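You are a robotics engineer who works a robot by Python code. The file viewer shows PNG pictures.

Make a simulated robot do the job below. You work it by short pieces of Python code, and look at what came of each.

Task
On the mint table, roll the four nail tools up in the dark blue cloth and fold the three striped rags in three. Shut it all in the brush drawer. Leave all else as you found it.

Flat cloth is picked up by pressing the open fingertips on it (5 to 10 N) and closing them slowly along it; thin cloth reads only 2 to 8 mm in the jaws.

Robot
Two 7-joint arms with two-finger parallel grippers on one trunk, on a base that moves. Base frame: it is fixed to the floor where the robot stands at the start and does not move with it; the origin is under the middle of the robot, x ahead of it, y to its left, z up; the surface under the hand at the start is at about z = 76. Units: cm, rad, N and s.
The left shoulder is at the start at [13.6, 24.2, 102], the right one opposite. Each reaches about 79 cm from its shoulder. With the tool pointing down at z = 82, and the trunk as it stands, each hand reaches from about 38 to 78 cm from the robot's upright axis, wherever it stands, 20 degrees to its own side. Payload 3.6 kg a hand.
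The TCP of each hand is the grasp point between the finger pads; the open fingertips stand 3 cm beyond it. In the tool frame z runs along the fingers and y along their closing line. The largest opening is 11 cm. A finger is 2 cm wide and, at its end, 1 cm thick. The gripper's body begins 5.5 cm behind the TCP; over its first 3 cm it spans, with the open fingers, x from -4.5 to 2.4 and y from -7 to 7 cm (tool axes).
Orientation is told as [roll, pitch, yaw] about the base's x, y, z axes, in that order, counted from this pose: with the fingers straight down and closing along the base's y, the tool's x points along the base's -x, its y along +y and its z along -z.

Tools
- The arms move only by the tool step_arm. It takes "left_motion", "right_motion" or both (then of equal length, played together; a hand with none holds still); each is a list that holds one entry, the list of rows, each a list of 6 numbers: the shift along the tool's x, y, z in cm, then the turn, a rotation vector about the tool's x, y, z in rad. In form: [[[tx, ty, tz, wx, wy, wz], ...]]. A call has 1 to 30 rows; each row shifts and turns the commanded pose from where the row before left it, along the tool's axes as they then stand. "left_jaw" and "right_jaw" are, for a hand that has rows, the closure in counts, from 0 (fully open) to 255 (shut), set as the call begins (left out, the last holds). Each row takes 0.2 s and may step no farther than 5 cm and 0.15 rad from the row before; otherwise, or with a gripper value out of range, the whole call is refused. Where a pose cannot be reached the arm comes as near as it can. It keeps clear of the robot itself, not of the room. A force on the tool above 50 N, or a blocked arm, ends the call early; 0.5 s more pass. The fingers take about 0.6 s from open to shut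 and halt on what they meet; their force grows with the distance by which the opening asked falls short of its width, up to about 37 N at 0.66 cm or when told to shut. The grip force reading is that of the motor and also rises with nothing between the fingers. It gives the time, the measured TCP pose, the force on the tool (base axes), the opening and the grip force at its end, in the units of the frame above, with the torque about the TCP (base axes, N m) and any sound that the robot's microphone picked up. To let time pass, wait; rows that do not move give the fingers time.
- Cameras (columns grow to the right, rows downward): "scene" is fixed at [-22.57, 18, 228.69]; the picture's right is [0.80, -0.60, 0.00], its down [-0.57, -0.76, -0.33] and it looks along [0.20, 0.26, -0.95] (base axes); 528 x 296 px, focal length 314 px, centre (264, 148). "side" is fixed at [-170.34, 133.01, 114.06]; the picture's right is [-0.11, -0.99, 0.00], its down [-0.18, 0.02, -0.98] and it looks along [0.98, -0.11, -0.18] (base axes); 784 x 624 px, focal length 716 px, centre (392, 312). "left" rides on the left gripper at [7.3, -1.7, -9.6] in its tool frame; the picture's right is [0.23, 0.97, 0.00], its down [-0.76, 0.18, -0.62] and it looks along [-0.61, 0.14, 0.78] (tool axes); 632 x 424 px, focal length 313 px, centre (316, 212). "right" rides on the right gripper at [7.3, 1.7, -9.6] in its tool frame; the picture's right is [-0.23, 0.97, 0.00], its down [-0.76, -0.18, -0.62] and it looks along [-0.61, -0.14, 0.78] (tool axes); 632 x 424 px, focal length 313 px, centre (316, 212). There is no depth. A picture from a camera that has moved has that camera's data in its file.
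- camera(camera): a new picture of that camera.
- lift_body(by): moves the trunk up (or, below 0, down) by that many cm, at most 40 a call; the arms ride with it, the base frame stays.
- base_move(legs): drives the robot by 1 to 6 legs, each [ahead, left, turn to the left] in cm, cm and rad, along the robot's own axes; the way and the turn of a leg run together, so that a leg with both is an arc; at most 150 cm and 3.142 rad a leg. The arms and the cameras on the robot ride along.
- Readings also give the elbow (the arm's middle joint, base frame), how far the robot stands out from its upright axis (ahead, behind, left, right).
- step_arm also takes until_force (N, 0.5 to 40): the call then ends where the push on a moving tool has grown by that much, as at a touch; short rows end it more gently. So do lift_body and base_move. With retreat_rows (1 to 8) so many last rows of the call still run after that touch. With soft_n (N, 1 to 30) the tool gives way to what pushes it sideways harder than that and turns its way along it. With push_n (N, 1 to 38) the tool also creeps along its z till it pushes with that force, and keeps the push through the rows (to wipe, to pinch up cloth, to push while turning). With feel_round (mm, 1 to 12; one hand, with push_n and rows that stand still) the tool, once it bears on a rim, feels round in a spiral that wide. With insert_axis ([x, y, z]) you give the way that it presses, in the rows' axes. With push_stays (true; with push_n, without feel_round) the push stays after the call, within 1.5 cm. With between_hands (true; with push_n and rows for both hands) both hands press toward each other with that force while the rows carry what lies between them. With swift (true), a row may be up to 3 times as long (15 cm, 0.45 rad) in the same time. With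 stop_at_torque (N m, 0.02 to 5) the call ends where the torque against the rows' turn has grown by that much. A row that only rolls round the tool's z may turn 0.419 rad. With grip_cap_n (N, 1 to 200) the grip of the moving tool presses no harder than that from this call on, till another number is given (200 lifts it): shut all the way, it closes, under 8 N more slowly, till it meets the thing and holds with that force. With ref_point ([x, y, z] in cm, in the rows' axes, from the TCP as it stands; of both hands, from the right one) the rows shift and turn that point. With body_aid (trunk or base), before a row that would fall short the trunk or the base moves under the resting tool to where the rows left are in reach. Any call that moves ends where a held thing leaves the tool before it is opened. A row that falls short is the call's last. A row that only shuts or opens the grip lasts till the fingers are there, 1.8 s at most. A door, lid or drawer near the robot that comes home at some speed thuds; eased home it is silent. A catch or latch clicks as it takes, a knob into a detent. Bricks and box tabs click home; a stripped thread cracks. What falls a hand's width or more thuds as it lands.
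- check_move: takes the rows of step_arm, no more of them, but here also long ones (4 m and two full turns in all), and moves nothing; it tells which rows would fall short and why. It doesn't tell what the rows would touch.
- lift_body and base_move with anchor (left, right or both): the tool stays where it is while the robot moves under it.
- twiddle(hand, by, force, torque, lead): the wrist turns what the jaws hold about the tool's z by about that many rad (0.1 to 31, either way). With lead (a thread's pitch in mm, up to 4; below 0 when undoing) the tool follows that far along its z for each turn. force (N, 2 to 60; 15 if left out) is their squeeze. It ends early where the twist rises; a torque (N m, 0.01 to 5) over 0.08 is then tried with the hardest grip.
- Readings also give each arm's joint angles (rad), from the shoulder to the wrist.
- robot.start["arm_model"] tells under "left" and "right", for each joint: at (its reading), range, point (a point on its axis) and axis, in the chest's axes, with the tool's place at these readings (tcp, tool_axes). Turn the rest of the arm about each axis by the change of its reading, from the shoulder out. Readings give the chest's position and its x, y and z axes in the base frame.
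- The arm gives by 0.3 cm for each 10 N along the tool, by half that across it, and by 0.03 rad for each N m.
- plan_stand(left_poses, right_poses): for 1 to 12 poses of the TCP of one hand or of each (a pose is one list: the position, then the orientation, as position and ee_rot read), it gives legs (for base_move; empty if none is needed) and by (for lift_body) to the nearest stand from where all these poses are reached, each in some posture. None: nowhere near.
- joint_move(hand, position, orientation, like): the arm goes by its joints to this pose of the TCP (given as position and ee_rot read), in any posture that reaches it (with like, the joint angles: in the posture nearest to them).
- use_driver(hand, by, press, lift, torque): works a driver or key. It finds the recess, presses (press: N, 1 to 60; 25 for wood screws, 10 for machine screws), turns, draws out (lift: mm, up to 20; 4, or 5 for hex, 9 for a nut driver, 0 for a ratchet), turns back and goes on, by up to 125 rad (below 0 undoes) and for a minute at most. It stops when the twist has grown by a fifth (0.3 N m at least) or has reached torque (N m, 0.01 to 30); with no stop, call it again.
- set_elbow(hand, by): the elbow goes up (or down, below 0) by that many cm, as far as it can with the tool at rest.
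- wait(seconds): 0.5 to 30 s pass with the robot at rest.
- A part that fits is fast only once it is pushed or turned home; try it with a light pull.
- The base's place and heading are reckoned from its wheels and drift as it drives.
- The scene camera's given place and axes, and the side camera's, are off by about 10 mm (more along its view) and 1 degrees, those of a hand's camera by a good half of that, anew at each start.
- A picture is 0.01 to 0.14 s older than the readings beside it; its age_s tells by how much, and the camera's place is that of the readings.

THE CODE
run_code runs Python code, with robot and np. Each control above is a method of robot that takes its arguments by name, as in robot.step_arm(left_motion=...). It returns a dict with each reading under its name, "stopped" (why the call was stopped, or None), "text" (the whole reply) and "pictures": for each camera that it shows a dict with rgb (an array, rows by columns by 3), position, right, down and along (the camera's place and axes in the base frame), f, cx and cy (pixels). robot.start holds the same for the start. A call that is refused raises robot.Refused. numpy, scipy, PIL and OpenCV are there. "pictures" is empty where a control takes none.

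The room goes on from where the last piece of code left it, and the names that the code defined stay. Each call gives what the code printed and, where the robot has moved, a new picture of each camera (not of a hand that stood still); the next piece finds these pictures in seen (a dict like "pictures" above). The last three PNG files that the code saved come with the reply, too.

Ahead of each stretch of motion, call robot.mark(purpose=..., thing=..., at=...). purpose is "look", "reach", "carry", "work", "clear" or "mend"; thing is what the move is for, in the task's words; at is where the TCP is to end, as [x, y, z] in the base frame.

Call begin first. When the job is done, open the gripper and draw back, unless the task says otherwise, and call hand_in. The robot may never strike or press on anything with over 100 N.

Request:
begin()

```text
The code runs in /workdir/runs/start0.
t: 0.0
left_position: [46.95, 6.57, 89.78]
left_ee_rot: [-0.007, 0.0, 0.009]
left_force: [0.0, 0.0, 0.0]
left_ft_torque: [0.0, 0.0, 0.0]
left_grip_width: 11.0
left_grip_force: 0.1
left_joint angles: [1.969, 0.447, -1.421, 1.967, 2.417, -2.108, 2.264]
left_elbow: [42.91, 35.09, 104.39]
right_position: [39.74, -25.95, 89.93]
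right_ee_rot: [0.007, -0.002, 0.007]
right_force: [0.0, 0.0, 0.0]
right_ft_torque: [0.0, 0.0, 0.0]
right_grip_width: 11.0
right_grip_force: 0.1
right_joint angles: [1.763, 1.157, -1.124, 2.41, -2.201, 2.288, -2.716]
right_elbow: [28.6, -51.7, 101.21]
trunk travel left (down, up): [-14.0, 62.3]
robot x, y, heading: [0.17, 0.25, 0.001]
stands out: [53.0, 27.0, 41.0, 58.0]
chest position: [11.79, -0.01, 102.64]
chest axes: [[0.9453, 0.0, -0.3263], [0.0, 1.0, 0.0001], [0.3263, -0.0001, 0.9453]]
at 0 s; pictures: scene, right, left, side
```

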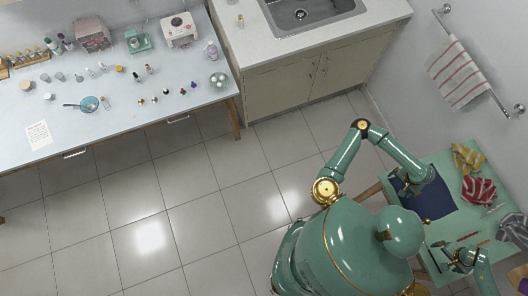

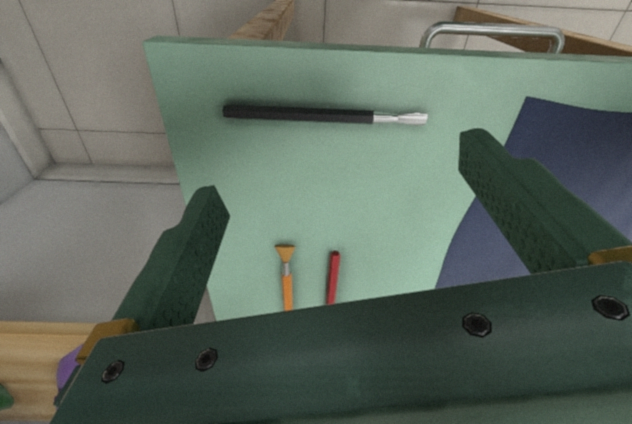

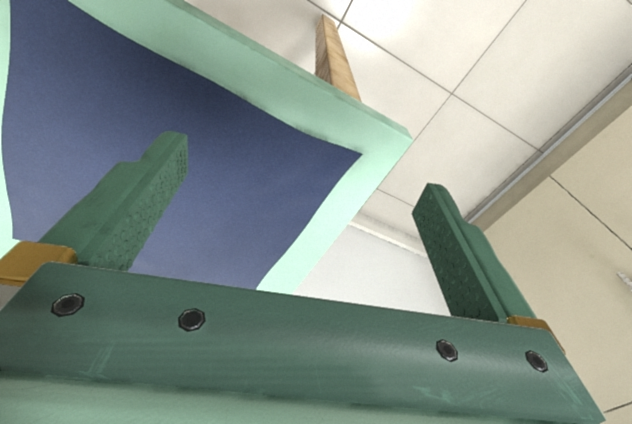

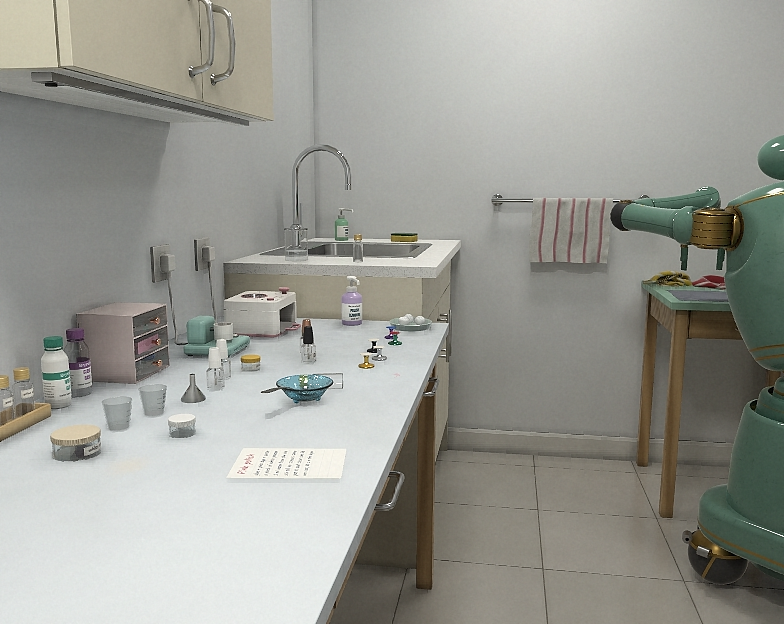

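```python
from PIL import Image
import numpy as np
S=robot.start
print(S.keys())
P=S['pictures']
for k,v in P.items():
    print(k,{a:(b if a!='rgb' else b.shape) for a,b in v.items()})
    Image.fromarray(v['rgb']).save(f's_{k}.png')
im=Image.fromarray(P['scene']['rgb']).crop((368,120,528,296)).resize((960,1056),Image.LANCZOS); im.save('z1.png')
im=Image.fromarray(P['side']['rgb']).crop((584,160,784,400)).resize((1000,1200),Image.LANCZOS); im.save('z2.png')
print(S['arm_model'])
print(S['text'])
```

```text
dict_keys(['stopped', 'text', 't', 'left_position', 'left_ee_rot', 'left_force', 'left_ft_torque', 'left_grip_width', 'left_grip_force', 'left_joint angles', 'left_elbow', 'right_position', 'right_ee_rot', 'right_force', 'right_ft_torque', 'right_grip_width', 'right_grip_force', 'right_joint angles', 'right_elbow', 'trunk travel left (down, up)', 'robot x, y, heading', 'stands out', 'chest position', 'chest axes', 'pictures', 'arm_model'])
scene {'position': array([-22.57,  18.  , 228.69]), 'right': array([ 0.8, -0.6,  0. ]), 'down': array([-0.5673, -0.7563, -0.3258]), 'along': array([ 0.1955,  0.2606, -0.9454]), 'f': 314.5, 'cx': 264.0, 'cy': 148.0, 'age_s': 0.02, 'rgb': (296, 528, 3)}
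right {'position': array([ 32.48, -24.48,  99.58]), 'right': array([0.2198, 0.9755, 0.0057]), 'down': array([ 0.7615, -0.1751,  0.624 ]), 'along': array([ 0.6097, -0.1328, -0.7815]), 'f': 313.3, 'cx': 316.0, 'cy': 212.0, 'age_s': 0.046, 'rgb': (424, 632, 3)}
left {'position': array([39.68,  4.98, 99.39]), 'right': array([-0.2369,  0.9715, -0.009 ]), 'down': array([0.7594, 0.1909, 0.622 ]), 'along': array([ 0.6061,  0.1405, -0.7829]), 'f': 313.3, 'cx': 316.0, 'cy': 212.0, 'age_s': 0.035, 'rgb': (424, 632, 3)}
side {'position': array([-170.34,  133.01,  114.06]), 'right': array([-0.1106, -0.9939,  0.    ]), 'down': array([-0.1797,  0.02  , -0.9835]), 'along': array([ 0.9775, -0.1087, -0.1808]), 'f': 715.8, 'cx': 392.0, 'cy': 312.0, 'age_s': 0.038, 'rgb': (624, 784, 3)}
{'left': {'at': [1.96925, 0.44698, -1.42052, 1.96716, 2.41728, -2.10836, 2.26439], 'range': [[-1.15192, 2.96706], [-0.40143, 2.56563], [-2.56563, 2.56563], [0.03491, 2.51327], [-2.86234, 2.86234], [-2.86234, 2.86234], [-3.00197, 3.00197]], 'point': [[1.92, 17.38, 0.01], [1.92, 24.18, 0.01], [9.7, 28.23, 3.29], [28.83, 35.07, 11.83], [31.34, 26.11, 14.45], [31.12, 6.73, 17.3], [32.92, 6.69, 12.1]], 'axis': [[0.0, -1.0, 0.0001], [-0.3887, 0.0001, 0.9214], [-0.8309, -0.4322, -0.3504], [0.4439, -0.1351, -0.8858], [0.0112, 0.9893, -0.1453], [-0.7964, 0.5511, 0.249], [-0.3276, 0.0073, 0.9448]], 'slides': [False, False, False, False, False, False, False], 'tcp': [37.34, 6.6, -0.65], 'tool_axes': [[-0.9448, -0.0091, -0.3275], [-0.0062, 0.9999, -0.0098], [0.3276, -0.0073, -0.9448]]}, 'right': {'at': [1.76278, 1.15646, -1.12399, 2.4103, -2.20156, 2.289, -2.71521], 'range': [[-1.15192, 2.96706], [-0.40143, 2.56563], [-2.56563, 2.56563], [0.03491, 2.51327], [-2.86234, 2.86234], [-2.86234, 2.86234], [-3.00197, 3.00197]],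 'point': [[1.92, -17.36, 0.01], [1.92, -24.16, 0.01], [5.62, -32.73, 0.73], [16.37, -51.66, 4.12], [20.49, -44.14, 8.59], [24.24, -26.05, 15.07], [26.05, -26.01, 9.88]], 'axis': [[0.0, -1.0, 0.0001], [0.1915, -0.0001, -0.9815], [0.3951, -0.9154, 0.0772], [-0.5609, -0.1738, 0.8094], [0.1918, 0.9238, 0.3313], [-0.1808, 0.7893, -0.5867], [0.3289, 0.0071, -0.9443]], 'slides': [False, False, False, False, False, False, False], 'tcp': [30.49, -25.91, -2.87], 'tool_axes': [[-0.9443, -0.0071, -0.3289], [-0.009, 1.0, 0.0044], [0.3289, 0.0071, -0.9443]]}}
t: 0.0
left_position: [46.95, 6.57, 89.78]
left_ee_rot: [-0.007, 0.0, 0.009]
left_force: [0.0, 0.0, 0.0]
left_ft_torque: [0.0, 0.0, 0.0]
left_grip_width: 11.0
left_grip_force: 0.1
left_joint angles: [1.969, 0.447, -1.421, 1.967, 2.417, -2.108, 2.264]
left_elbow: [42.91, 35.09, 104.39]
right_position: [39.74, -25.95, 89.93]
right_ee_rot: [0.007, -0.002, 0.007]
right_force: [0.0, 0.0, 0.0]
right_ft_torque: [0.0, 0.0, 0.0]
right_grip_width: 11.0
right_grip_force: 0.1
right_joint angles: [1.763, 1.157, -1.124, 2.41, -2.201, 2.288, -2.716]
right_elbow: [28.6, -51.7, 101.21]
trunk travel left (down, up): [-14.0, 62.3]
robot x, y, heading: [0.17, 0.25, 0.001]
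stands out: [53.0, 27.0, 41.0, 58.0]
chest position: [11.79, -0.01, 102.64]
chest axes: [[0.9453, 0.0, -0.3263], [0.0, 1.0, 0.0001], [0.3263, -0.0001, 0.9453]]
at 0 s; pictures: s_side.png, z1.png, z2.png
```

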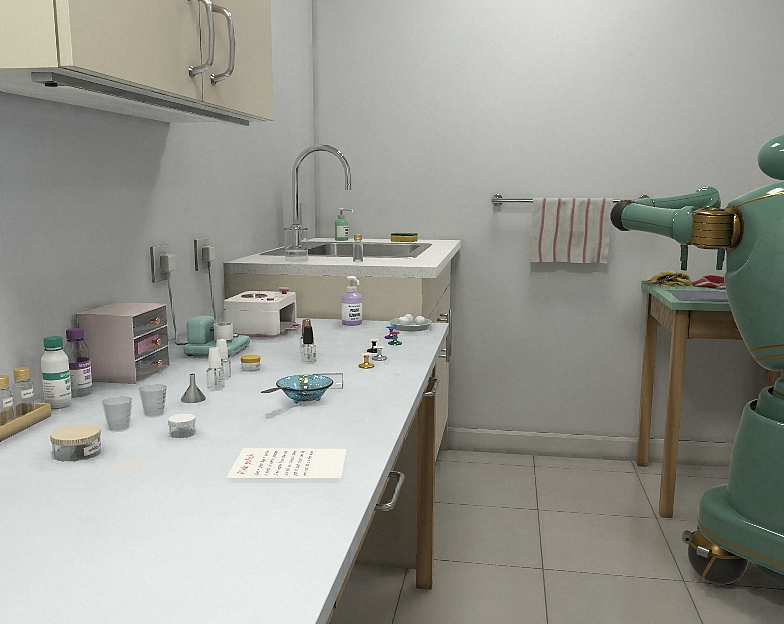

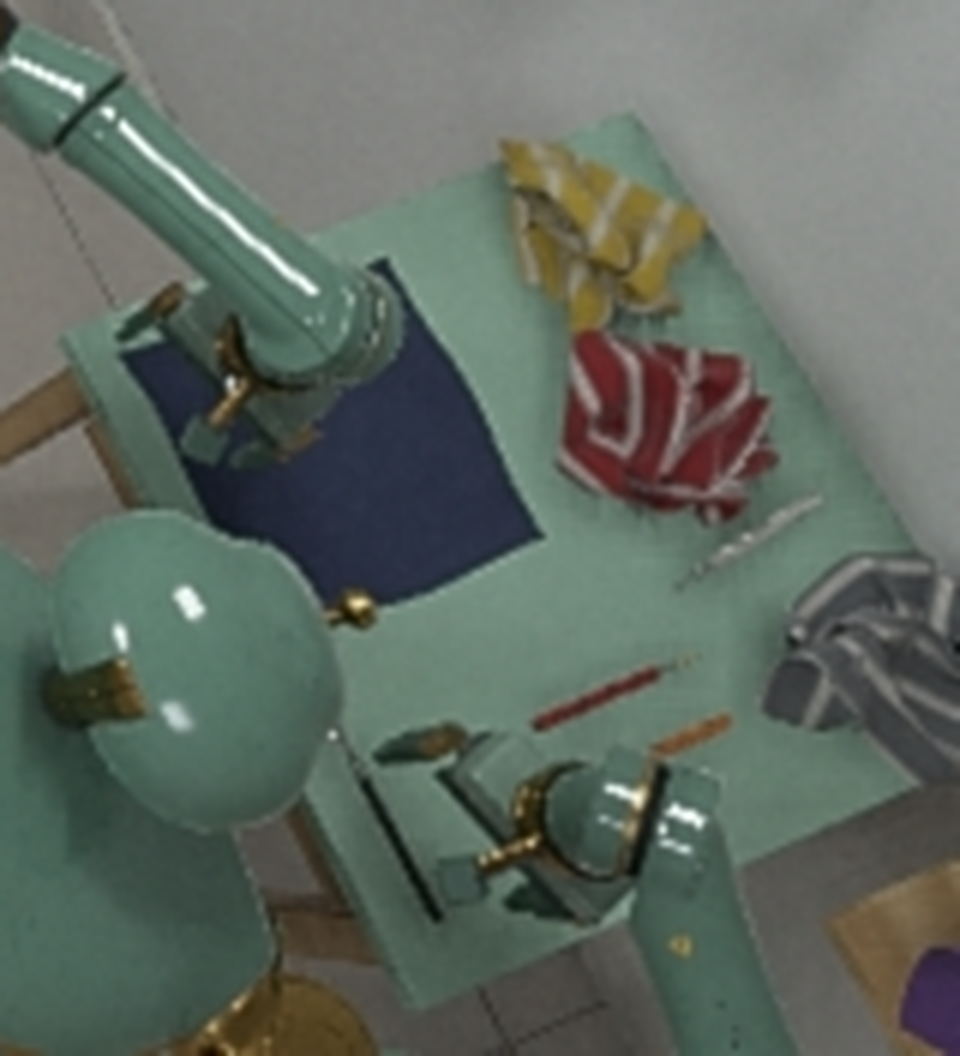

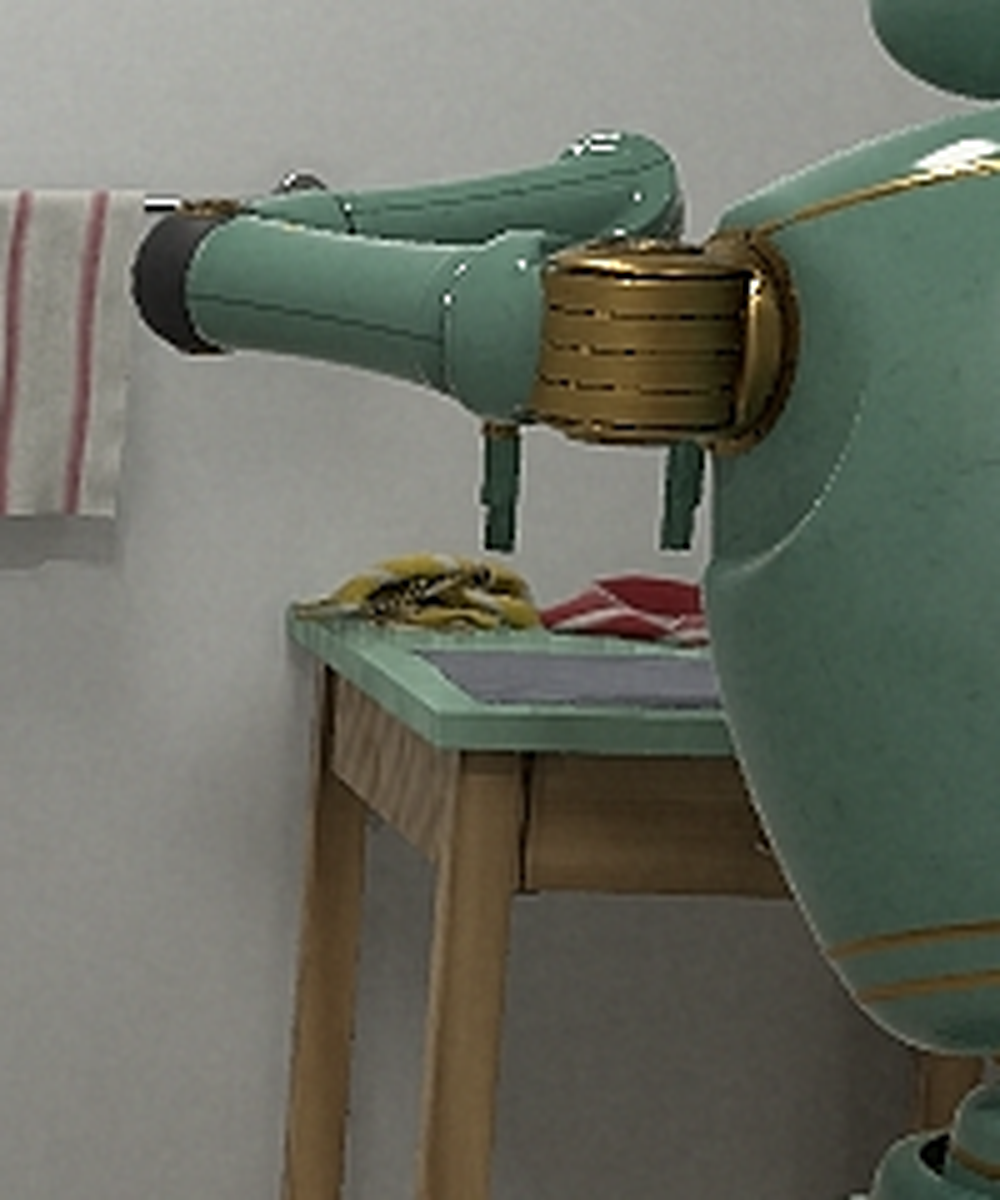

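```python
import cv2, json, pickle
from scipy.spatial.transform import Rotation as Rot
from PIL import ImageDraw
def ray(p,u,v):
    d=np.array(p['along'])+np.array(p['right'])*(u-p['cx'])/p['f']+np.array(p['down'])*(v-p['cy'])/p['f']
    return np.array(p['position'],float),d
def onz(p,u,v,z=76.):
    o,d=ray(p,u,v); return o+d*(z-o[2])/d[2]
def proj(p,X):
    X=np.asarray(X,float)-np.array(p['position'])
    a=X@np.array(p['along'])
    return np.stack([p['cx']+p['f']*(X@np.array(p['right']))/a,p['cy']+p['f']*(X@np.array(p['down']))/a],-1),a
def top(p,z=76.,xr=(20,95),yr=(-50,25),s=12,grid=5,name=None,img=None):
    xs=xr[1]-(np.arange(int((xr[1]-xr[0])*s))+.5)/s
    ys=yr[1]-(np.arange(int((yr[1]-yr[0])*s))+.5)/s
    X,Y=np.meshgrid(xs,ys,indexing='ij')
    uv,a=proj(p,np.stack([X,Y,np.full_like(X,z)],-1))
    uv[a<=0]=-100
    src=p['rgb'] if img is None else img
    o=cv2.remap(src,(uv[...,0]-.5).astype(np.float32),(uv[...,1]-.5).astype(np.float32),cv2.INTER_CUBIC)
    im=Image.fromarray(o)
    if grid:
        d=ImageDraw.Draw(im,'RGBA')
        for x in range(int(np.ceil(xr[0]/grid))*grid,int(xr[1])+1,grid):
            r=(xr[1]-x)*s; d.line([(0,r),(im.width,r)],fill=(255,255,255,60)); d.text((2,r-11),str(x),fill=(255,255,0,255))
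        for y in range(int(np.ceil(yr[0]/grid))*grid,int(yr[1])+1,grid):
            c=(yr[1]-y)*s; d.line([(c,0),(c,im.height)],fill=(255,255,255,60)); d.text((c+2,2),str(y),fill=(255,255,0,255))
    if name: im.save(name)
    return im
def avg(cam,n=6):
    ps=[robot.camera(camera=cam)['pictures'][cam] for i in range(n)]
    p=dict(ps[-1]); p['rgb']=np.mean([q['rgb'].astype(float) for q in ps],0).round().astype(np.uint8); return p
sc0=avg('scene',8)
top(sc0,name='t_scene.png')
top(P['right'],name='t_right.png'); top(P['left'],name='t_left.png')
```

```text
at 0 s; pictures: t_scene.png, t_right.png, t_left.png
```

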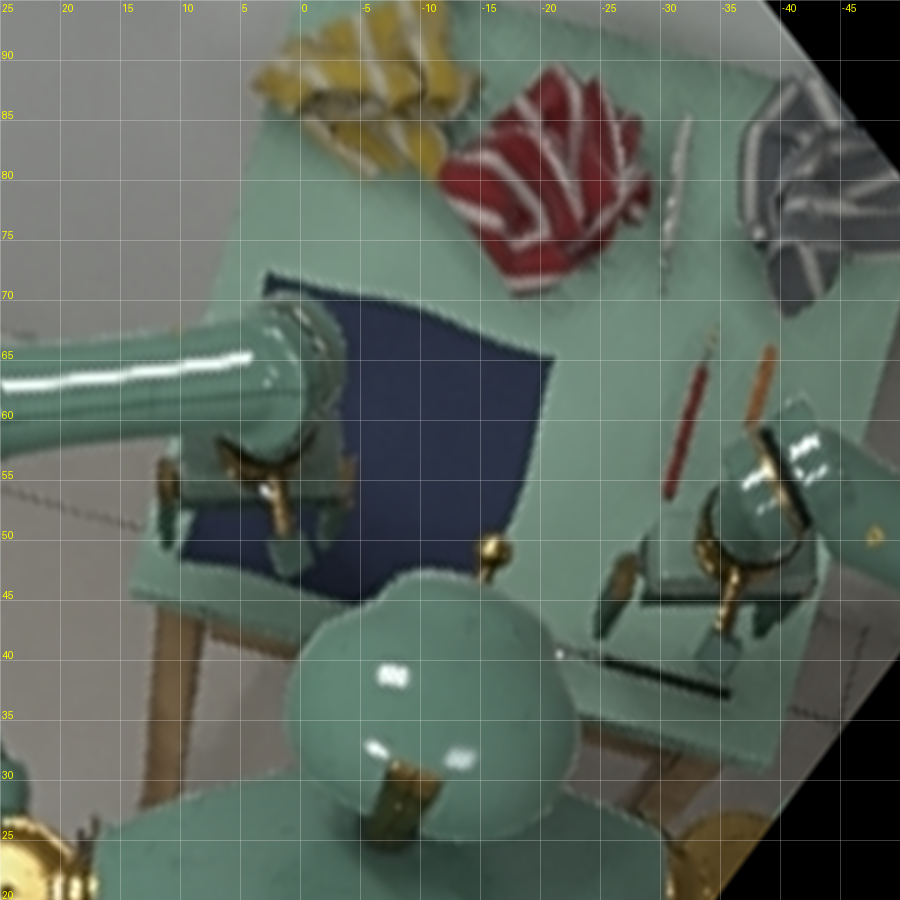

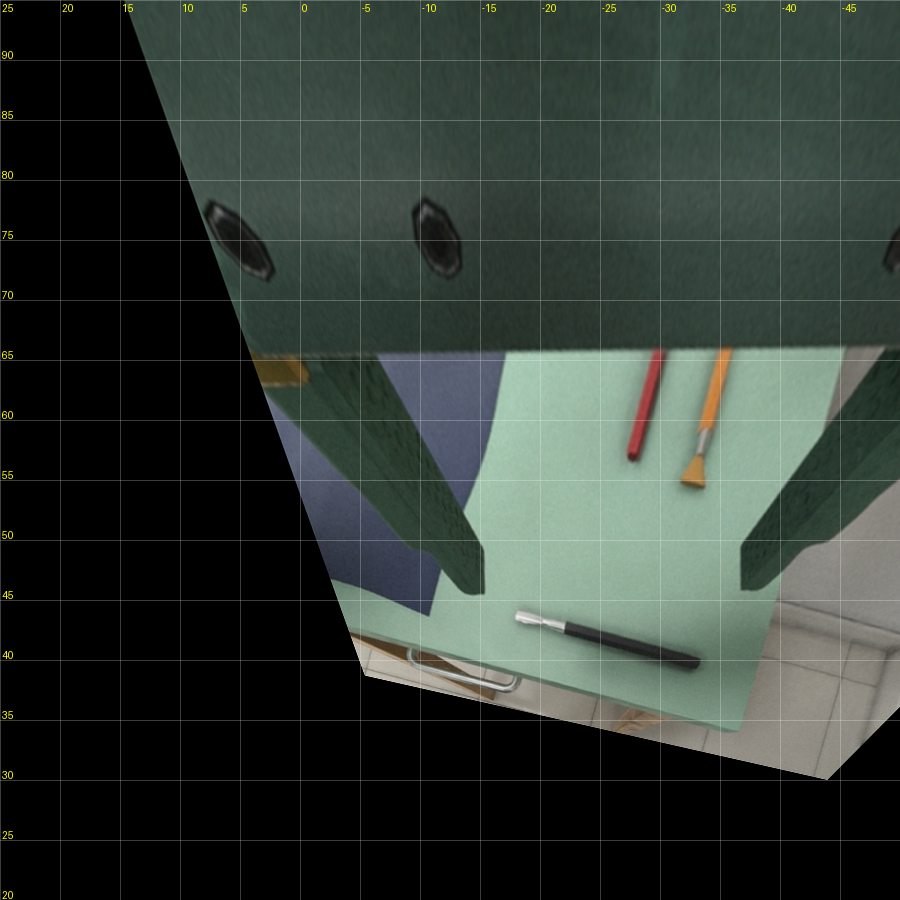

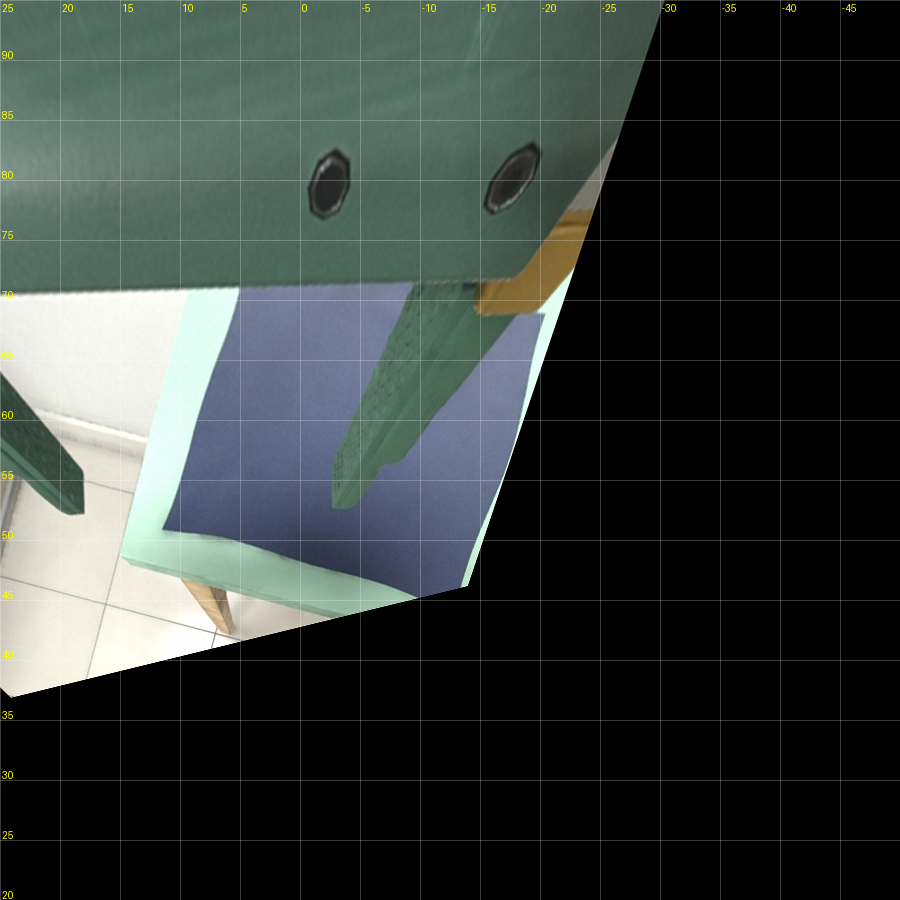

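```python
R0=np.diag([-1.,1,-1])
def rpy2R(e): return Rot.from_euler('xyz',e).as_matrix()@R0
def R2rpy(R): return Rot.from_matrix(R@R0.T).as_euler('xyz')
def pose(r,h): return np.array(r[h+'_position'],float),rpy2R(r[h+'_ee_rot'])
pl=avg('left',6); pr=avg('right',6)
pl0,pr0=pl,pr
def crop(p,box,k,name=None,pts=None,step=10):
    im=Image.fromarray(p['rgb']).crop(box).resize(((box[2]-box[0])*k,(box[3]-box[1])*k),Image.BICUBIC)
    d=ImageDraw.Draw(im,'RGBA')
    if step:
        for u in range(-(-box[0]//step)*step,box[2],step): d.line([((u-box[0])*k,0),((u-box[0])*k,6)],fill='yellow'); d.text(((u-box[0])*k+1,6),str(u),fill='yellow')
        for v in range(-(-box[1]//step)*step,box[3],step): d.line([(0,(v-box[1])*k),(6,(v-box[1])*k)],fill='yellow'); d.text((8,(v-box[1])*k-5),str(v),fill='yellow')
    if pts is not None:
        for u,v in pts:
            x,y=(u-box[0])*k,(v-box[1])*k; d.ellipse([x-2,y-2,x+2,y+2],fill='red')
    if name: im.save(name)
    return im
for h,p in (('left',pl),('right',pr)):
    t,R=pose(S,h)
    pts=[t+R@np.array([x,y,3]) for x in(-1,1) for y in(-6.5,-5.5,5.5,6.5)]
    uv,_=proj(p,np.array(pts)); print(h,uv.round(1).tolist())
    print(R.T@(p['position']-t), R.T@p['right'],R.T@p['down'],R.T@p['along'])
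    crop(p,(120,100,540,280),3,f'f_{h}.png',uv,20)
for pos in ([81,-28,79.5],[87,-5,80],[78,-42,80]):
    print(robot.plan_stand(right_poses=[pos+[0,0,-0.26]])['text'])
```

```text
left [[169.4, 158.4], [192.1, 162.8], [415.5, 206.6], [433.7, 210.2], [166.7, 116.6], [191.5, 121.9], [433.5, 173.6], [453.0, 177.8]]
[ 7.28401537 -1.59173859 -9.5990931 ] [0.22814702 0.97363187 0.00218469] [-0.76108732  0.17969929 -0.62327315] [-0.60733994  0.14051643  0.78193555]
right [[199.0, 208.1], [217.1, 204.6], [440.5, 161.4], [463.2, 157.0], [179.8, 175.6], [199.3, 171.5], [441.2, 120.4], [466.1, 115.1]]
[ 7.23021773  1.58839712 -9.65359758] [-0.22663401  0.97395038  0.00157089] [-0.76150213 -0.17606443 -0.62372596] [-0.60719125 -0.14254022  0.78173733]
legs: [[22.5, 0.0, 0.0]]
by: 0.0
legs: [[22.5, 0.0, 0.0], [0.0, 0.0, 0.262]]
by: 0.0
legs: [[22.5, 0.0, 0.0]]
by: 0.0
at 0 s; pictures: scene, side, f_left.png, f_right.png
```

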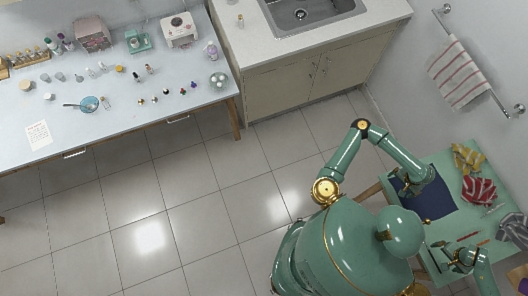

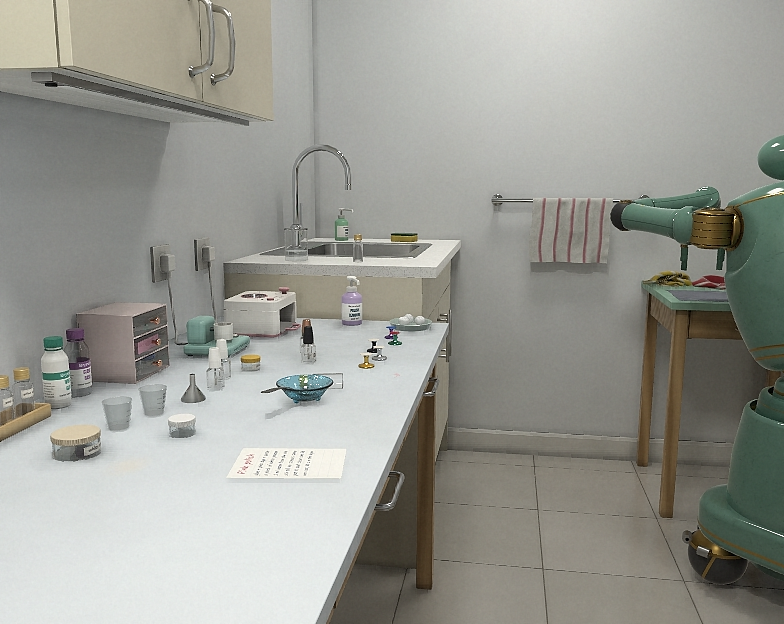

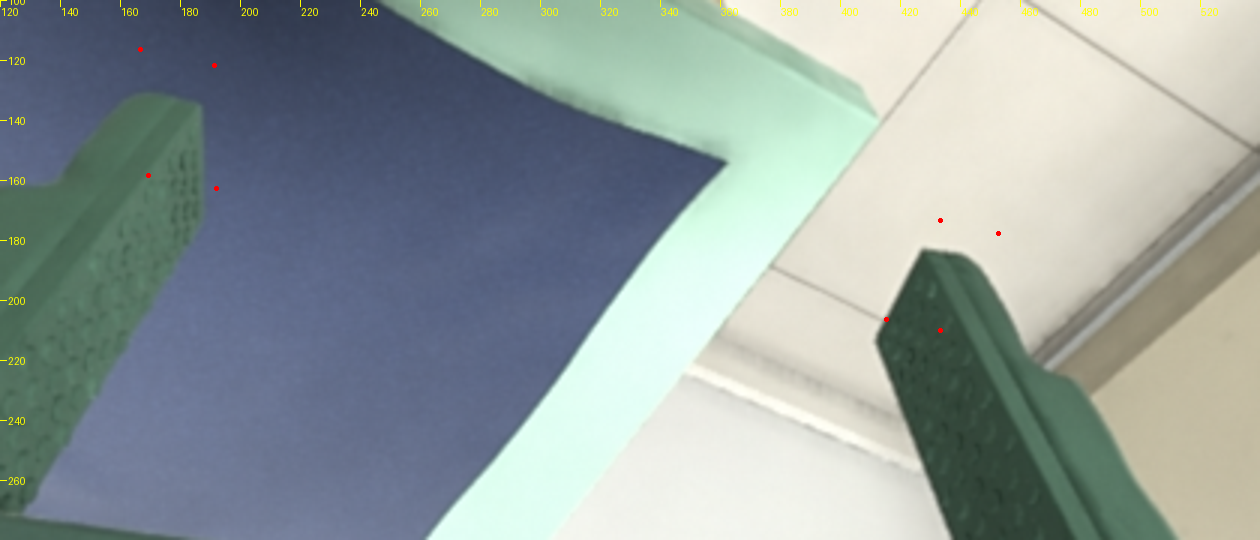

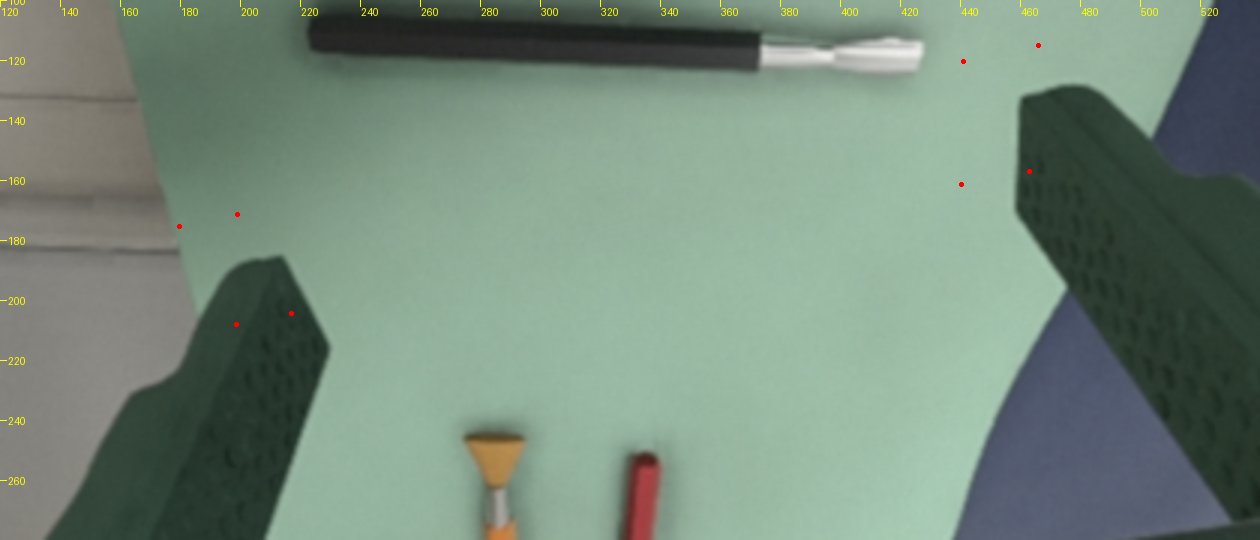

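```python
from scipy.optimize import least_squares
from scipy.spatial.transform import Slerp
NOM={}
for h,p in (('left',pl0),('right',pr0)):
    t,R=pose(S,h)
    M=np.stack([p['right'],p['down'],p['along']],1); U,_,Vt=np.linalg.svd(R.T@M)
    NOM[h]=(R.T@(p['position']-t),U@Vt)
fobs={'left':[((1,-5.5),(187.5,135)),((-1,-5.5),(187.5,172)),((1,5.5),(427.5,183)),((-1,5.5),(412,213.5))],
      'right':[((1,-5.5),(214,185.5)),((-1,-5.5),(230,216)),((1,5.5),(460.5,133)),((-1,5.5),(458.5,170))]}
def fres(x):
    r=[]
    for i,h in enumerate(('left','right')):
        c=NOM[h][0]+x[6*i:6*i+3]; M=NOM[h][1]@Rot.from_rotvec(x[6*i+3:6*i+6]).as_matrix()
        for (a,b),uv in fobs[h]:
            X=M.T@(np.array([a*x[12],b,x[13]])-c); r+=list((np.array([316,212])+313.3*X[:2]/X[2]-uv)/0.8)
        r+=list(x[6*i:6*i+3]/0.4)+list(x[6*i+3:6*i+6]/0.008)
    r+=[(x[12]-1)/.2,(x[13]-3)/.15]
    return r
f=least_squares(fres,np.r_[np.zeros(12),1,3]); print(f.x.round(3),np.round(f.fun,1))
CAL={'left':f.x[:6].copy(),'right':f.x[6:12].copy()}
def fix(p,h):
    if p.get('fixed'): p=p['raw']
    M=np.stack([p['right'],p['down'],p['along']],1); U,_,Vt=np.linalg.svd(M); M=U@Vt
    q=dict(p); q['raw']=p; q['fixed']=True
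    if h in NOM:
        R=M@NOM[h][1].T; q['position']=np.array(p['position'])+R@CAL[h][:3]
    else: q['position']=np.array(p['position'])+CAL[h][:3]
    M=M@Rot.from_rotvec(CAL[h][3:]).as_matrix()
    q['right'],q['down'],q['along']=M.T
    return q
a=top(fix(pl0,'left'),xr=(30,80),yr=(-50,20),s=14); b=top(fix(pr0,'right'),xr=(30,80),yr=(-50,20),s=14)
Image.blend(a,b,.5).save('t1.png')
# arm model
AM=S['arm_model']
def fk(h,q):
    m=AM[h]; R=np.eye(3); t=np.zeros(3); pts=[]; axs=[]
    for i in range(7):
        p=np.array(m['point'][i]); a=np.array(m['axis'][i]); a=a/np.linalg.norm(a)
        pts.append(R@p+t); axs.append(R@a)
        Ri=Rot.from_rotvec(a*(q[i]-m['at'][i])).as_matrix()
        t=t+R@(p-Ri@p); R=R@Ri
    return R@np.array(m['tcp'])+t, R@np.array(m['tool_axes']).T, np.array(pts), np.array(axs)
for h in('left','right'):
    t,R,pts,_=fk(h,AM[h]['at']); C=np.array(S['chest axes']).T
    print(h,(C@t+S['chest position']).round(1),(C@R).round(2).tolist(),(pts@C.T+S['chest position']).round(1).tolist())
def rows_to(t0,Ra,t1,Rb,n=1):
    out=[];sl=Slerp([0,1],Rot.from_matrix([Ra,Rb]));tp,Rp=t0,Ra
    for i in range(1,n+1):
        t=t0+(t1-t0)*i/n;R=sl(i/n).as_matrix()
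        out.append(list(Rp.T@(t-tp))+list(Rot.from_matrix(Rp.T@R).as_rotvec()));tp,Rp=t,R
    return [[float(x) for x in r] for r in out]
t,R=pose(S,'right')
for pos,e in (([81,-28,79.5],[0,0,-.26]),([81,-28,79.5],[0,-.5,-.26]),([70,-28,79.5],[0,0,-.26]),([62,-4,79.5],[0,0,1.31]),([62,-4,79.5],[0,0,-1.83])):
    print(pos,e,robot.check_move(right_motion=[rows_to(t,R,np.array(pos,float),rpy2R(e),6)])['text'])
```

```text
[ 3.740e-01  1.000e-01  1.140e-01  3.000e-03  1.000e-03  7.000e-03
  4.140e-01 -5.910e-01  4.200e-01  3.000e-03 -4.000e-03  9.000e-03
  9.250e-01  2.925e+00] [-0.6 -0.1  0.7 -0.3  0.3  0.6 -0.3 -0.2  0.9  0.2  0.3  0.4  0.1  0.8
 -0.1 -0.1 -0.  -0.6 -0.2 -0.2  0.1  0.7  1.  -1.5  1.1  0.4 -0.5  1.1
 -0.4 -0.5]
left [46.9  6.6 89.8] [[-1.0, -0.01, 0.0], [-0.01, 1.0, -0.01], [-0.0, -0.01, -1.0]] [[13.6, 17.4, 102.0], [13.6, 24.2, 102.0], [22.0, 28.2, 102.6], [42.9, 35.1, 104.4], [46.1, 26.1, 106.1], [46.9, 6.7, 108.8], [46.9, 6.7, 103.3]]
right [ 39.7 -25.9  90. ] [[-1.0, -0.01, 0.0], [-0.01, 1.0, 0.01], [-0.0, 0.01, -1.0]] [[13.6, -17.4, 102.0], [13.6, -24.2, 102.0], [17.3, -32.7, 101.5], [28.6, -51.7, 101.2], [34.0, -44.2, 104.1], [39.6, -26.1, 109.0], [39.6, -26.0, 103.5]]
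[81, -28, 79.5] [0, 0, -0.26] right hand would fall short: row 5, 6 (row 5: joint 7 at its end (1 is at the shoulder); short by 5.2 cm and 0.035 rad; no clear posture reaches the last pose from here; it does with the base 20.0 cm ahead and 0.0 to the left; with body_aid the robot looks for a place from which the rows are in reach)
[81, -28, 79.5] [0, -0.5, -0.26] every row is in reach
[70, -28, 79.5] [0, 0, -0.26] every row is in reach
[62, -4, 79.5] [0, 0, 1.31] right hand would fall short: row 4, 5, 6 (row 4: joint 7 at its end (1 is at the shoulder); short by 4.7 cm and 0.192 rad; another posture of the arm reaches the last pose; with body_aid the robot looks for a place from which the rows are in reach)
[62, -4, 79.5] [0, 0, -1.83] every row is in reach
at 0 s; pictures: scene, side, t1.png
```

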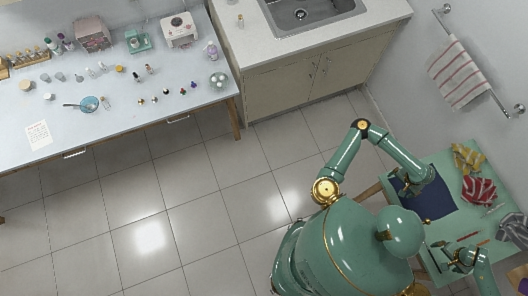

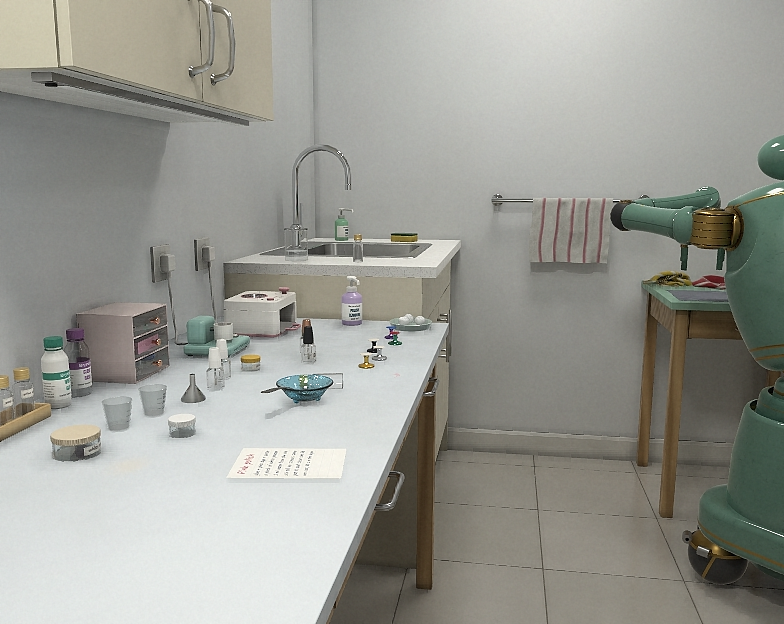

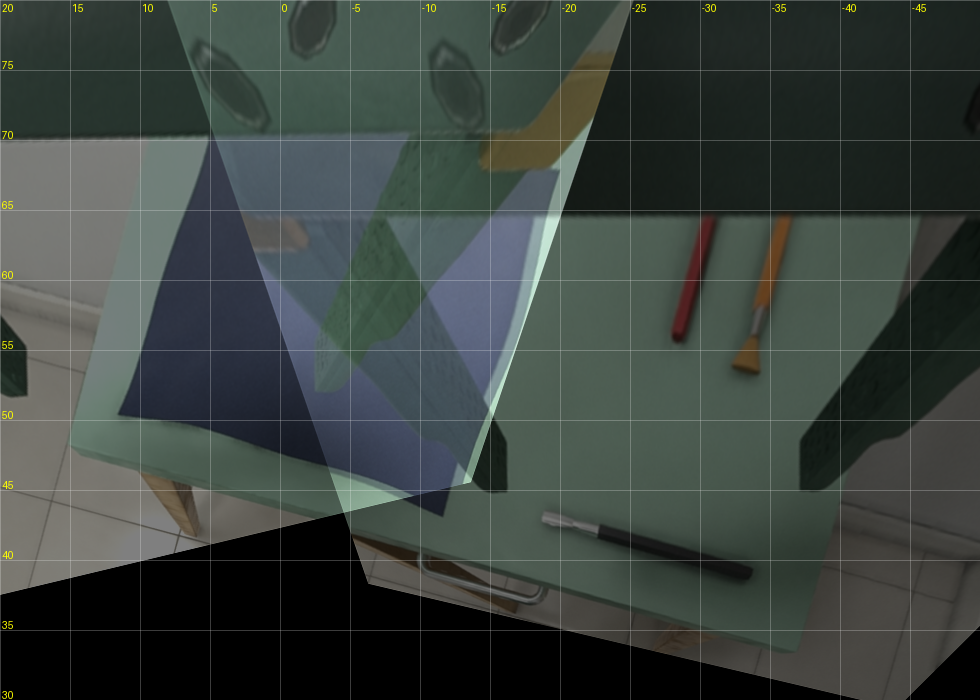

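```python
for h in('left','right'):
    t,R,pts,ax=fk(h,AM[h]['at'])
    print(h,[round(float(np.degrees(np.arccos(ax[i]@ax[i+1]))),1) for i in range(6)])
def rodr(a,th):
    K=np.array([[0,-a[2],a[1]],[a[2],0,-a[0]],[-a[1],a[0],0]]); return np.eye(3)+np.sin(th)*K+(1-np.cos(th))*K@K
AMN={h:dict(p=np.array(AM[h]['point']),a=np.array(AM[h]['axis'])/np.linalg.norm(AM[h]['axis'],axis=1)[:,None],at=np.array(AM[h]['at']),rg=np.array(AM[h]['range']),tcp=np.array(AM[h]['tcp']),R=Rot.from_matrix(np.array(AM[h]['tool_axes']).T).as_matrix()) for h in('left','right')}
def fk(h,q):
    m=AMN[h]; R=np.eye(3); t=np.zeros(3); pts=[]; axs=[]
    for i in range(7):
        p=m['p'][i]; a=m['a'][i]; pts.append(R@p+t); axs.append(R@a)
        Ri=rodr(a,q[i]-m['at'][i]); t=t+R@(p-Ri@p); R=R@Ri
    return R@m['tcp']+t,R@m['R'],np.array(pts),np.array(axs)
def ik(h,tw,Rw,q,chest,it=60):
    cp,C=chest; tt=C.T@(np.array(tw,float)-cp); Rt=C.T@Rw; q=np.array(q,float); rg=AMN[h]['rg']
    for i in range(it):
        t,R,pts,ax=fk(h,q); e=np.r_[(tt-t)/20,Rot.from_matrix(Rt@R.T).as_rotvec()]
        if np.abs(e).max()<1e-3: break
        J=np.vstack([np.cross(ax,t-pts).T/20,ax.T]); 
        for k in range(3):
            dq=J.T@np.linalg.solve(J@J.T+1e-3*np.eye(6),e)
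            bad=((q<=rg[:,0]+.051)&(dq<0))|((q>=rg[:,1]-.051)&(dq>0))
            if not bad.any(): break
            J[:,bad]=0
        q=np.clip(q+dq*min(1,.3/max(1e-9,np.abs(dq).max())),rg[:,0]+.05,rg[:,1]-.05)
    return q,np.abs(e).max(),(C@pts.T).T+cp
CH0=(np.array(S['chest position']),np.array(S['chest axes']).T)
rng=np.random.default_rng(0)
for h,pos,e in (('right',[50,-15,80],[0,0,0]),('right',[50,-5,80],[0,0,1.57]),('right',[50,-5,80],[0,0,-1.57]),('right',[70,-10,80],[0,0,0])):
    print(h,pos,e); n=0
    for k in range(40):
        q,err,pts=ik(h,pos,rpy2R(e),rng.uniform(AMN[h]['rg'][:,0],AMN[h]['rg'][:,1]),CH0)
        if err<2e-3 and pts[3][2]>92 and n<8: n+=1; print('  ',q.round(2),pts[3].round())
```

```text
left [90.0, 90.0, 90.0, 90.0, 60.0, 60.0]
right [90.0, 90.0, 90.0, 90.0, 60.0, 60.0]
right [50, -15, 80] [0, 0, 0]
   [ 1.53  0.66 -1.23  1.99 -2.6   2.24 -2.69] [ 39. -41.  93.]
   [ 1.77  0.69 -1.51  1.99 -2.3   1.93 -2.48] [ 39. -42.  99.]
   [-0.95  2.52  1.12  1.99 -1.88  1.45 -2.27] [ 40. -40. 108.]
   [-0.95  2.52  1.12  1.99  2.1  -1.45  1.71] [ 40. -40. 108.]
   [ 2.33  0.56 -2.2   1.99 -1.73  1.28 -2.23] [ 40. -39. 112.]
   [ 2.56  0.35 -2.51  1.99  2.27 -0.92  1.39] [ 39. -33. 118.]
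   [-1.1   2.47  1.31  1.99  2.09 -1.63  1.79] [ 40. -41. 105.]
   [ 1.76  0.69 -1.5   1.99  2.1  -1.94  1.92] [ 39. -42.  99.]
right [50, -5, 80] [0, 0, 1.57]
   [ 1.73  0.38 -1.46  1.83 -2.4   2.03  2.33] [ 43. -33.  97.]
   [ 2.31  0.25 -2.15  1.83  2.22 -1.23  0.15] [ 43. -29. 113.]
   [ 1.69  0.38 -1.41  1.83 -2.46  2.09  2.29] [ 43. -33.  96.]
   [ 1.85  0.39 -1.6   1.83  2.1  -1.86  0.47] [ 44. -33. 100.]
   [ 2.45  0.13 -2.33  1.83  2.34 -1.01 -0.01] [ 41. -26. 117.]
   [ 2.45  0.14 -2.32  1.83  2.33 -1.02 -0.  ] [ 41. -26. 117.]
   [ 1.58  0.35 -1.29  1.83 -2.64  2.26  2.16] [ 43. -32.  93.]
right [50, -5, 80] [0, 0, -1.57]
   [ 2.26  0.27 -2.08  1.83  2.19 -1.3  -2.95] [ 43. -30. 111.]
   [ 1.72  0.38 -1.46  1.83 -2.4   2.03 -0.82] [ 43. -33.  97.]
   [ 1.62  0.36 -1.33  1.83 -2.58  2.2  -0.93] [ 43. -33.  94.]
   [ 2.57  0.01 -2.48  1.83  2.52 -0.83  2.93] [ 40. -23. 119.]
   [ 2.56  0.02 -2.47  1.83  2.5  -0.85  2.95] [ 40. -23. 119.]
   [ 2.56  0.01 -2.47  1.83  2.51 -0.84  2.94] [ 40. -23. 119.]
   [ 1.59  0.36 -1.3   1.83 -2.63  2.25 -0.97] [ 43. -32.  93.]
   [ 1.96  0.38 -1.73  1.83 -2.08  1.71 -0.64] [ 44. -33. 103.]
right [70, -10, 80] [0, 0, 0]
   [ 1.5  -0.22 -0.11  0.72  0.95 -2.43  1.18] [ 43. -17.  93.]
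   [ 2.03  0.05 -2.13  0.72  2.55 -1.58  1.04] [ 45. -23. 105.]
   [ 1.51 -0.17 -0.26  0.72  2.4   2.42  2.53] [ 43. -18.  93.]
   [ 1.7   0.07 -1.14  0.72  1.83 -2.08  1.29] [ 45. -24.  97.]
   [ 1.49 -0.25 -0.03  0.72  0.86 -2.43  1.15] [ 42. -16.  93.]
   [ 1.5  -0.32  0.18  0.72  1.93  2.4   2.37] [ 42. -15.  93.]
   [ 1.91  0.09 -1.75  0.72  2.26 -1.76  1.16] [ 45. -24. 102.]
at 0 s; pictures: none, as the robot has not moved
```

```python
from scipy.interpolate import PchipInterpolator
TH=-0.27; RT=Rot.from_euler('z',TH).as_matrix(); OT=np.zeros(3)
def W(p): return RT@np.array(p,float)+OT
def T(p): return RT.T@(np.array(p,float)-OT)
def ori(yaw=0,pitch=0,roll=0):
    # table frame: own yaw first, then lean (pitch<0: fingers point ahead; roll>0: fingers point left)
    return Rot.from_euler('x',roll).as_matrix()@Rot.from_euler('y',pitch).as_matrix()@Rot.from_euler('z',yaw).as_matrix()@R0
def tp(p,h):
    q=fix(p,h) if h in CAL else dict(p)
    q['position']=T(q['position'])
    for k in('right','down','along'): q[k]=RT.T@np.array(q[k])
    return q
LAST=S; LOG=[]; PICS=[]
def cur(h):
    t,R=pose(LAST,h); return T(t),RT.T@R
def tip(h):
    t,R=cur(h); return t+3*R[:,2]
def rep(r,hs=('left','right')):
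    global LAST
    for k,v in r.items():
        if k not in('pictures',): LAST={**LAST,k:v}
    s=f"t={r.get('t')} stopped={r['stopped']}"
    for h in hs:
        t,R=cur(h)
        s+=f"\n {h}: tcp{t.round(2).tolist()} tip{tip(h).round(2).tolist()} rpy{R2rpy(R).round(2).tolist()} F{(RT.T@np.array(LAST[h+'_force'])).round(1).tolist()} w={LAST[h+'_grip_width']} gf={LAST[h+'_grip_force']} q{np.round(LAST[h+'_joint angles'],1).tolist()}"
    known=set(S.keys())
    ex={k:v for k,v in r.items() if k not in known}
    if ex: s+='\n '+str(ex)
    print(s); LOG.append(r['text'])
def path(h,wps,n=None,v=3.5,w=0.12,ease=True,start=None):
    # wps: (fingertip-centre position, R or None); returns dense poses of the TCP
    t0,Ra=start if start is not None else cur(h)
    ps=[t0+3*Ra[:,2]];Rs=[Ra]
    for p,R in wps: ps.append(np.array(p,float)); Rs.append(Rs[-1] if R is None else R)
    ps=np.array(ps); d=[max(np.linalg.norm(ps[i+1]-ps[i])/v,Rot.from_matrix(Rs[i].T@Rs[i+1]).magnitude()/w,.05) for i in range(len(wps))]
    return ps,Rs,np.array(d)
def sample(ps,Rs,d,n,ease=True):
    s=np.r_[0,np.cumsum(d)]/np.sum(d); f=PchipInterpolator(s,ps); sl=Slerp(s,Rot.from_matrix(Rs))
    wt=np.ones(n)
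    if ease and n>=4: wt[0]=.55; wt[-1]=.4; wt[-2]=.8
    x=np.clip(np.r_[0,np.cumsum(wt)]/wt.sum(),0,1); Rm=sl(x).as_matrix(); tc=f(x)-3*Rm[:,:,2]
    return [[float(a) for a in np.r_[Rm[i].T@(tc[i+1]-tc[i]),Rot.from_matrix(Rm[i].T@Rm[i+1]).as_rotvec()]] for i in range(n)]
def mkrows(L=None,R=None,v=3.5,w=0.12,n=None,ease=True):
    pp={h:path(h,x,v=v,w=w) for h,x in(('left',L),('right',R)) if x}
    if len(pp)==2 and len(pp['left'][2])==len(pp['right'][2]):
        d=np.maximum(pp['left'][2],pp['right'][2]); pp={h:(x[0],x[1],d) for h,x in pp.items()}
    if n is None:
        n=int(np.ceil(max(x[2].sum() for x in pp.values()))); n+= (n>=3 and ease)
    while True:
        rows={h:sample(*x,n,ease) for h,x in pp.items()}
        if all(np.linalg.norm(r[:3])<4.9 and np.linalg.norm(r[3:])<.148 for x in rows.values() for r in x): return rows
        n+=1
def jaw(wd): return int(np.clip(round(255*(1-wd/11)),0,255))
def chk(L=None,R=None,**k):
    rows=mkrows(L,R,**k); n=len(list(rows.values())[0])
    return f'{n} rows: '+robot.check_move(**{h+'_motion':[x[:30]] for h,x in rows.items()})['text']
def go(L=None,R=None,lw=None,rw=None,v=3.5,w=0.12,n=None,ease=True,hold=0,check=True,**kw):
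    rows=mkrows(L,R,v,w,n,ease)
    rows={h:x+[[0.]*6]*hold for h,x in rows.items()}
    N=len(list(rows.values())[0])
    if check:
        tx=robot.check_move(**{h+'_motion':[x[:30]] for h,x in rows.items()})['text']
        if 'short' in tx: raise RuntimeError(tx)
    for i in range(0,N,30):
        a={h+'_motion':[x[i:i+30]] for h,x in rows.items()}
        if lw is not None and 'left' in rows: a['left_jaw']=jaw(lw)
        if rw is not None and 'right' in rows: a['right_jaw']=jaw(rw)
        r=robot.step_arm(**a,**kw)
        if r['stopped']: break
    rep(r,list(rows)); return r
def grip(lw=None,rw=None,n=1,**kw):
    a={}
    for h,x in(('left',lw),('right',rw)):
        if x is not None: a[h+'_motion']=[[[0.]*6]*n]; a[h+'_jaw']=jaw(x)
    r=robot.step_arm(**a,**kw); rep(r,[h for h,x in(('left',lw),('right',rw)) if x is not None]); return r
def mark(purpose,thing,tipT): robot.mark(purpose=purpose,thing=thing,at=[float(round(x,1)) for x in W(np.array(tipT,float)+[0,0,3])])
def look(h,n=4):
    p=tp(avg(h,n),h); PICS.append((h,p)); return p
ZT=76.
p=tp(pr0,'right')
a,b=onz(p,223,111,76.5),onz(p,427.5,118.5,76.5); print(a,b,np.linalg.norm(a-b),np.arctan2(*(b-a)[:2]))
print([onz(p,*x).round(1) for x in((146,42),(631,63),(527,97))],[onz(tp(pl0,'left'),*x).round(1) for x in((412.5,139),(362.5,154),(13,238))])
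g=a+(b-a)*.45
mark('reach','black nail tool',[g[0],g[1],76.2])
go(R=[([g[0],g[1],80],ori(-np.pi/2))],rw=4.5,w=.14)
p=look('right'); top(p,76.5,(35,60),(-32,2),s=28,grid=1,name='t1.png')
```

```text
[ 46.31906258 -21.92040673  76.5       ] [46.34223788 -6.74377959 76.5       ] 15.176644833881301 0.0015270375709459155
[array([ 42.1, -26.4,  76. ]), array([42.1,  6.5, 76. ]), array([44.7,  0.3, 76. ])] [array([42.4, 27.3, 76. ]), array([45.5, 24.6, 76. ]), array([70.6, -1.2, 76. ])]
t=4.1 stopped=None
 right: tcp[46.25, -15.1, 83.1] tip[46.25, -15.09, 80.1] rpy[-0.0, 0.0, -1.57] F[0.2, -0.3, 0.2] w=4.46 gf=0.0 q[1.3, 1.1, -0.9, 2.4, -2.5, 2.3, -1.0]
 {"right joints allow a turn about the tool's z of": [4.189, -2.269]}
at 4 s; pictures: scene, right, side, t1.png
```

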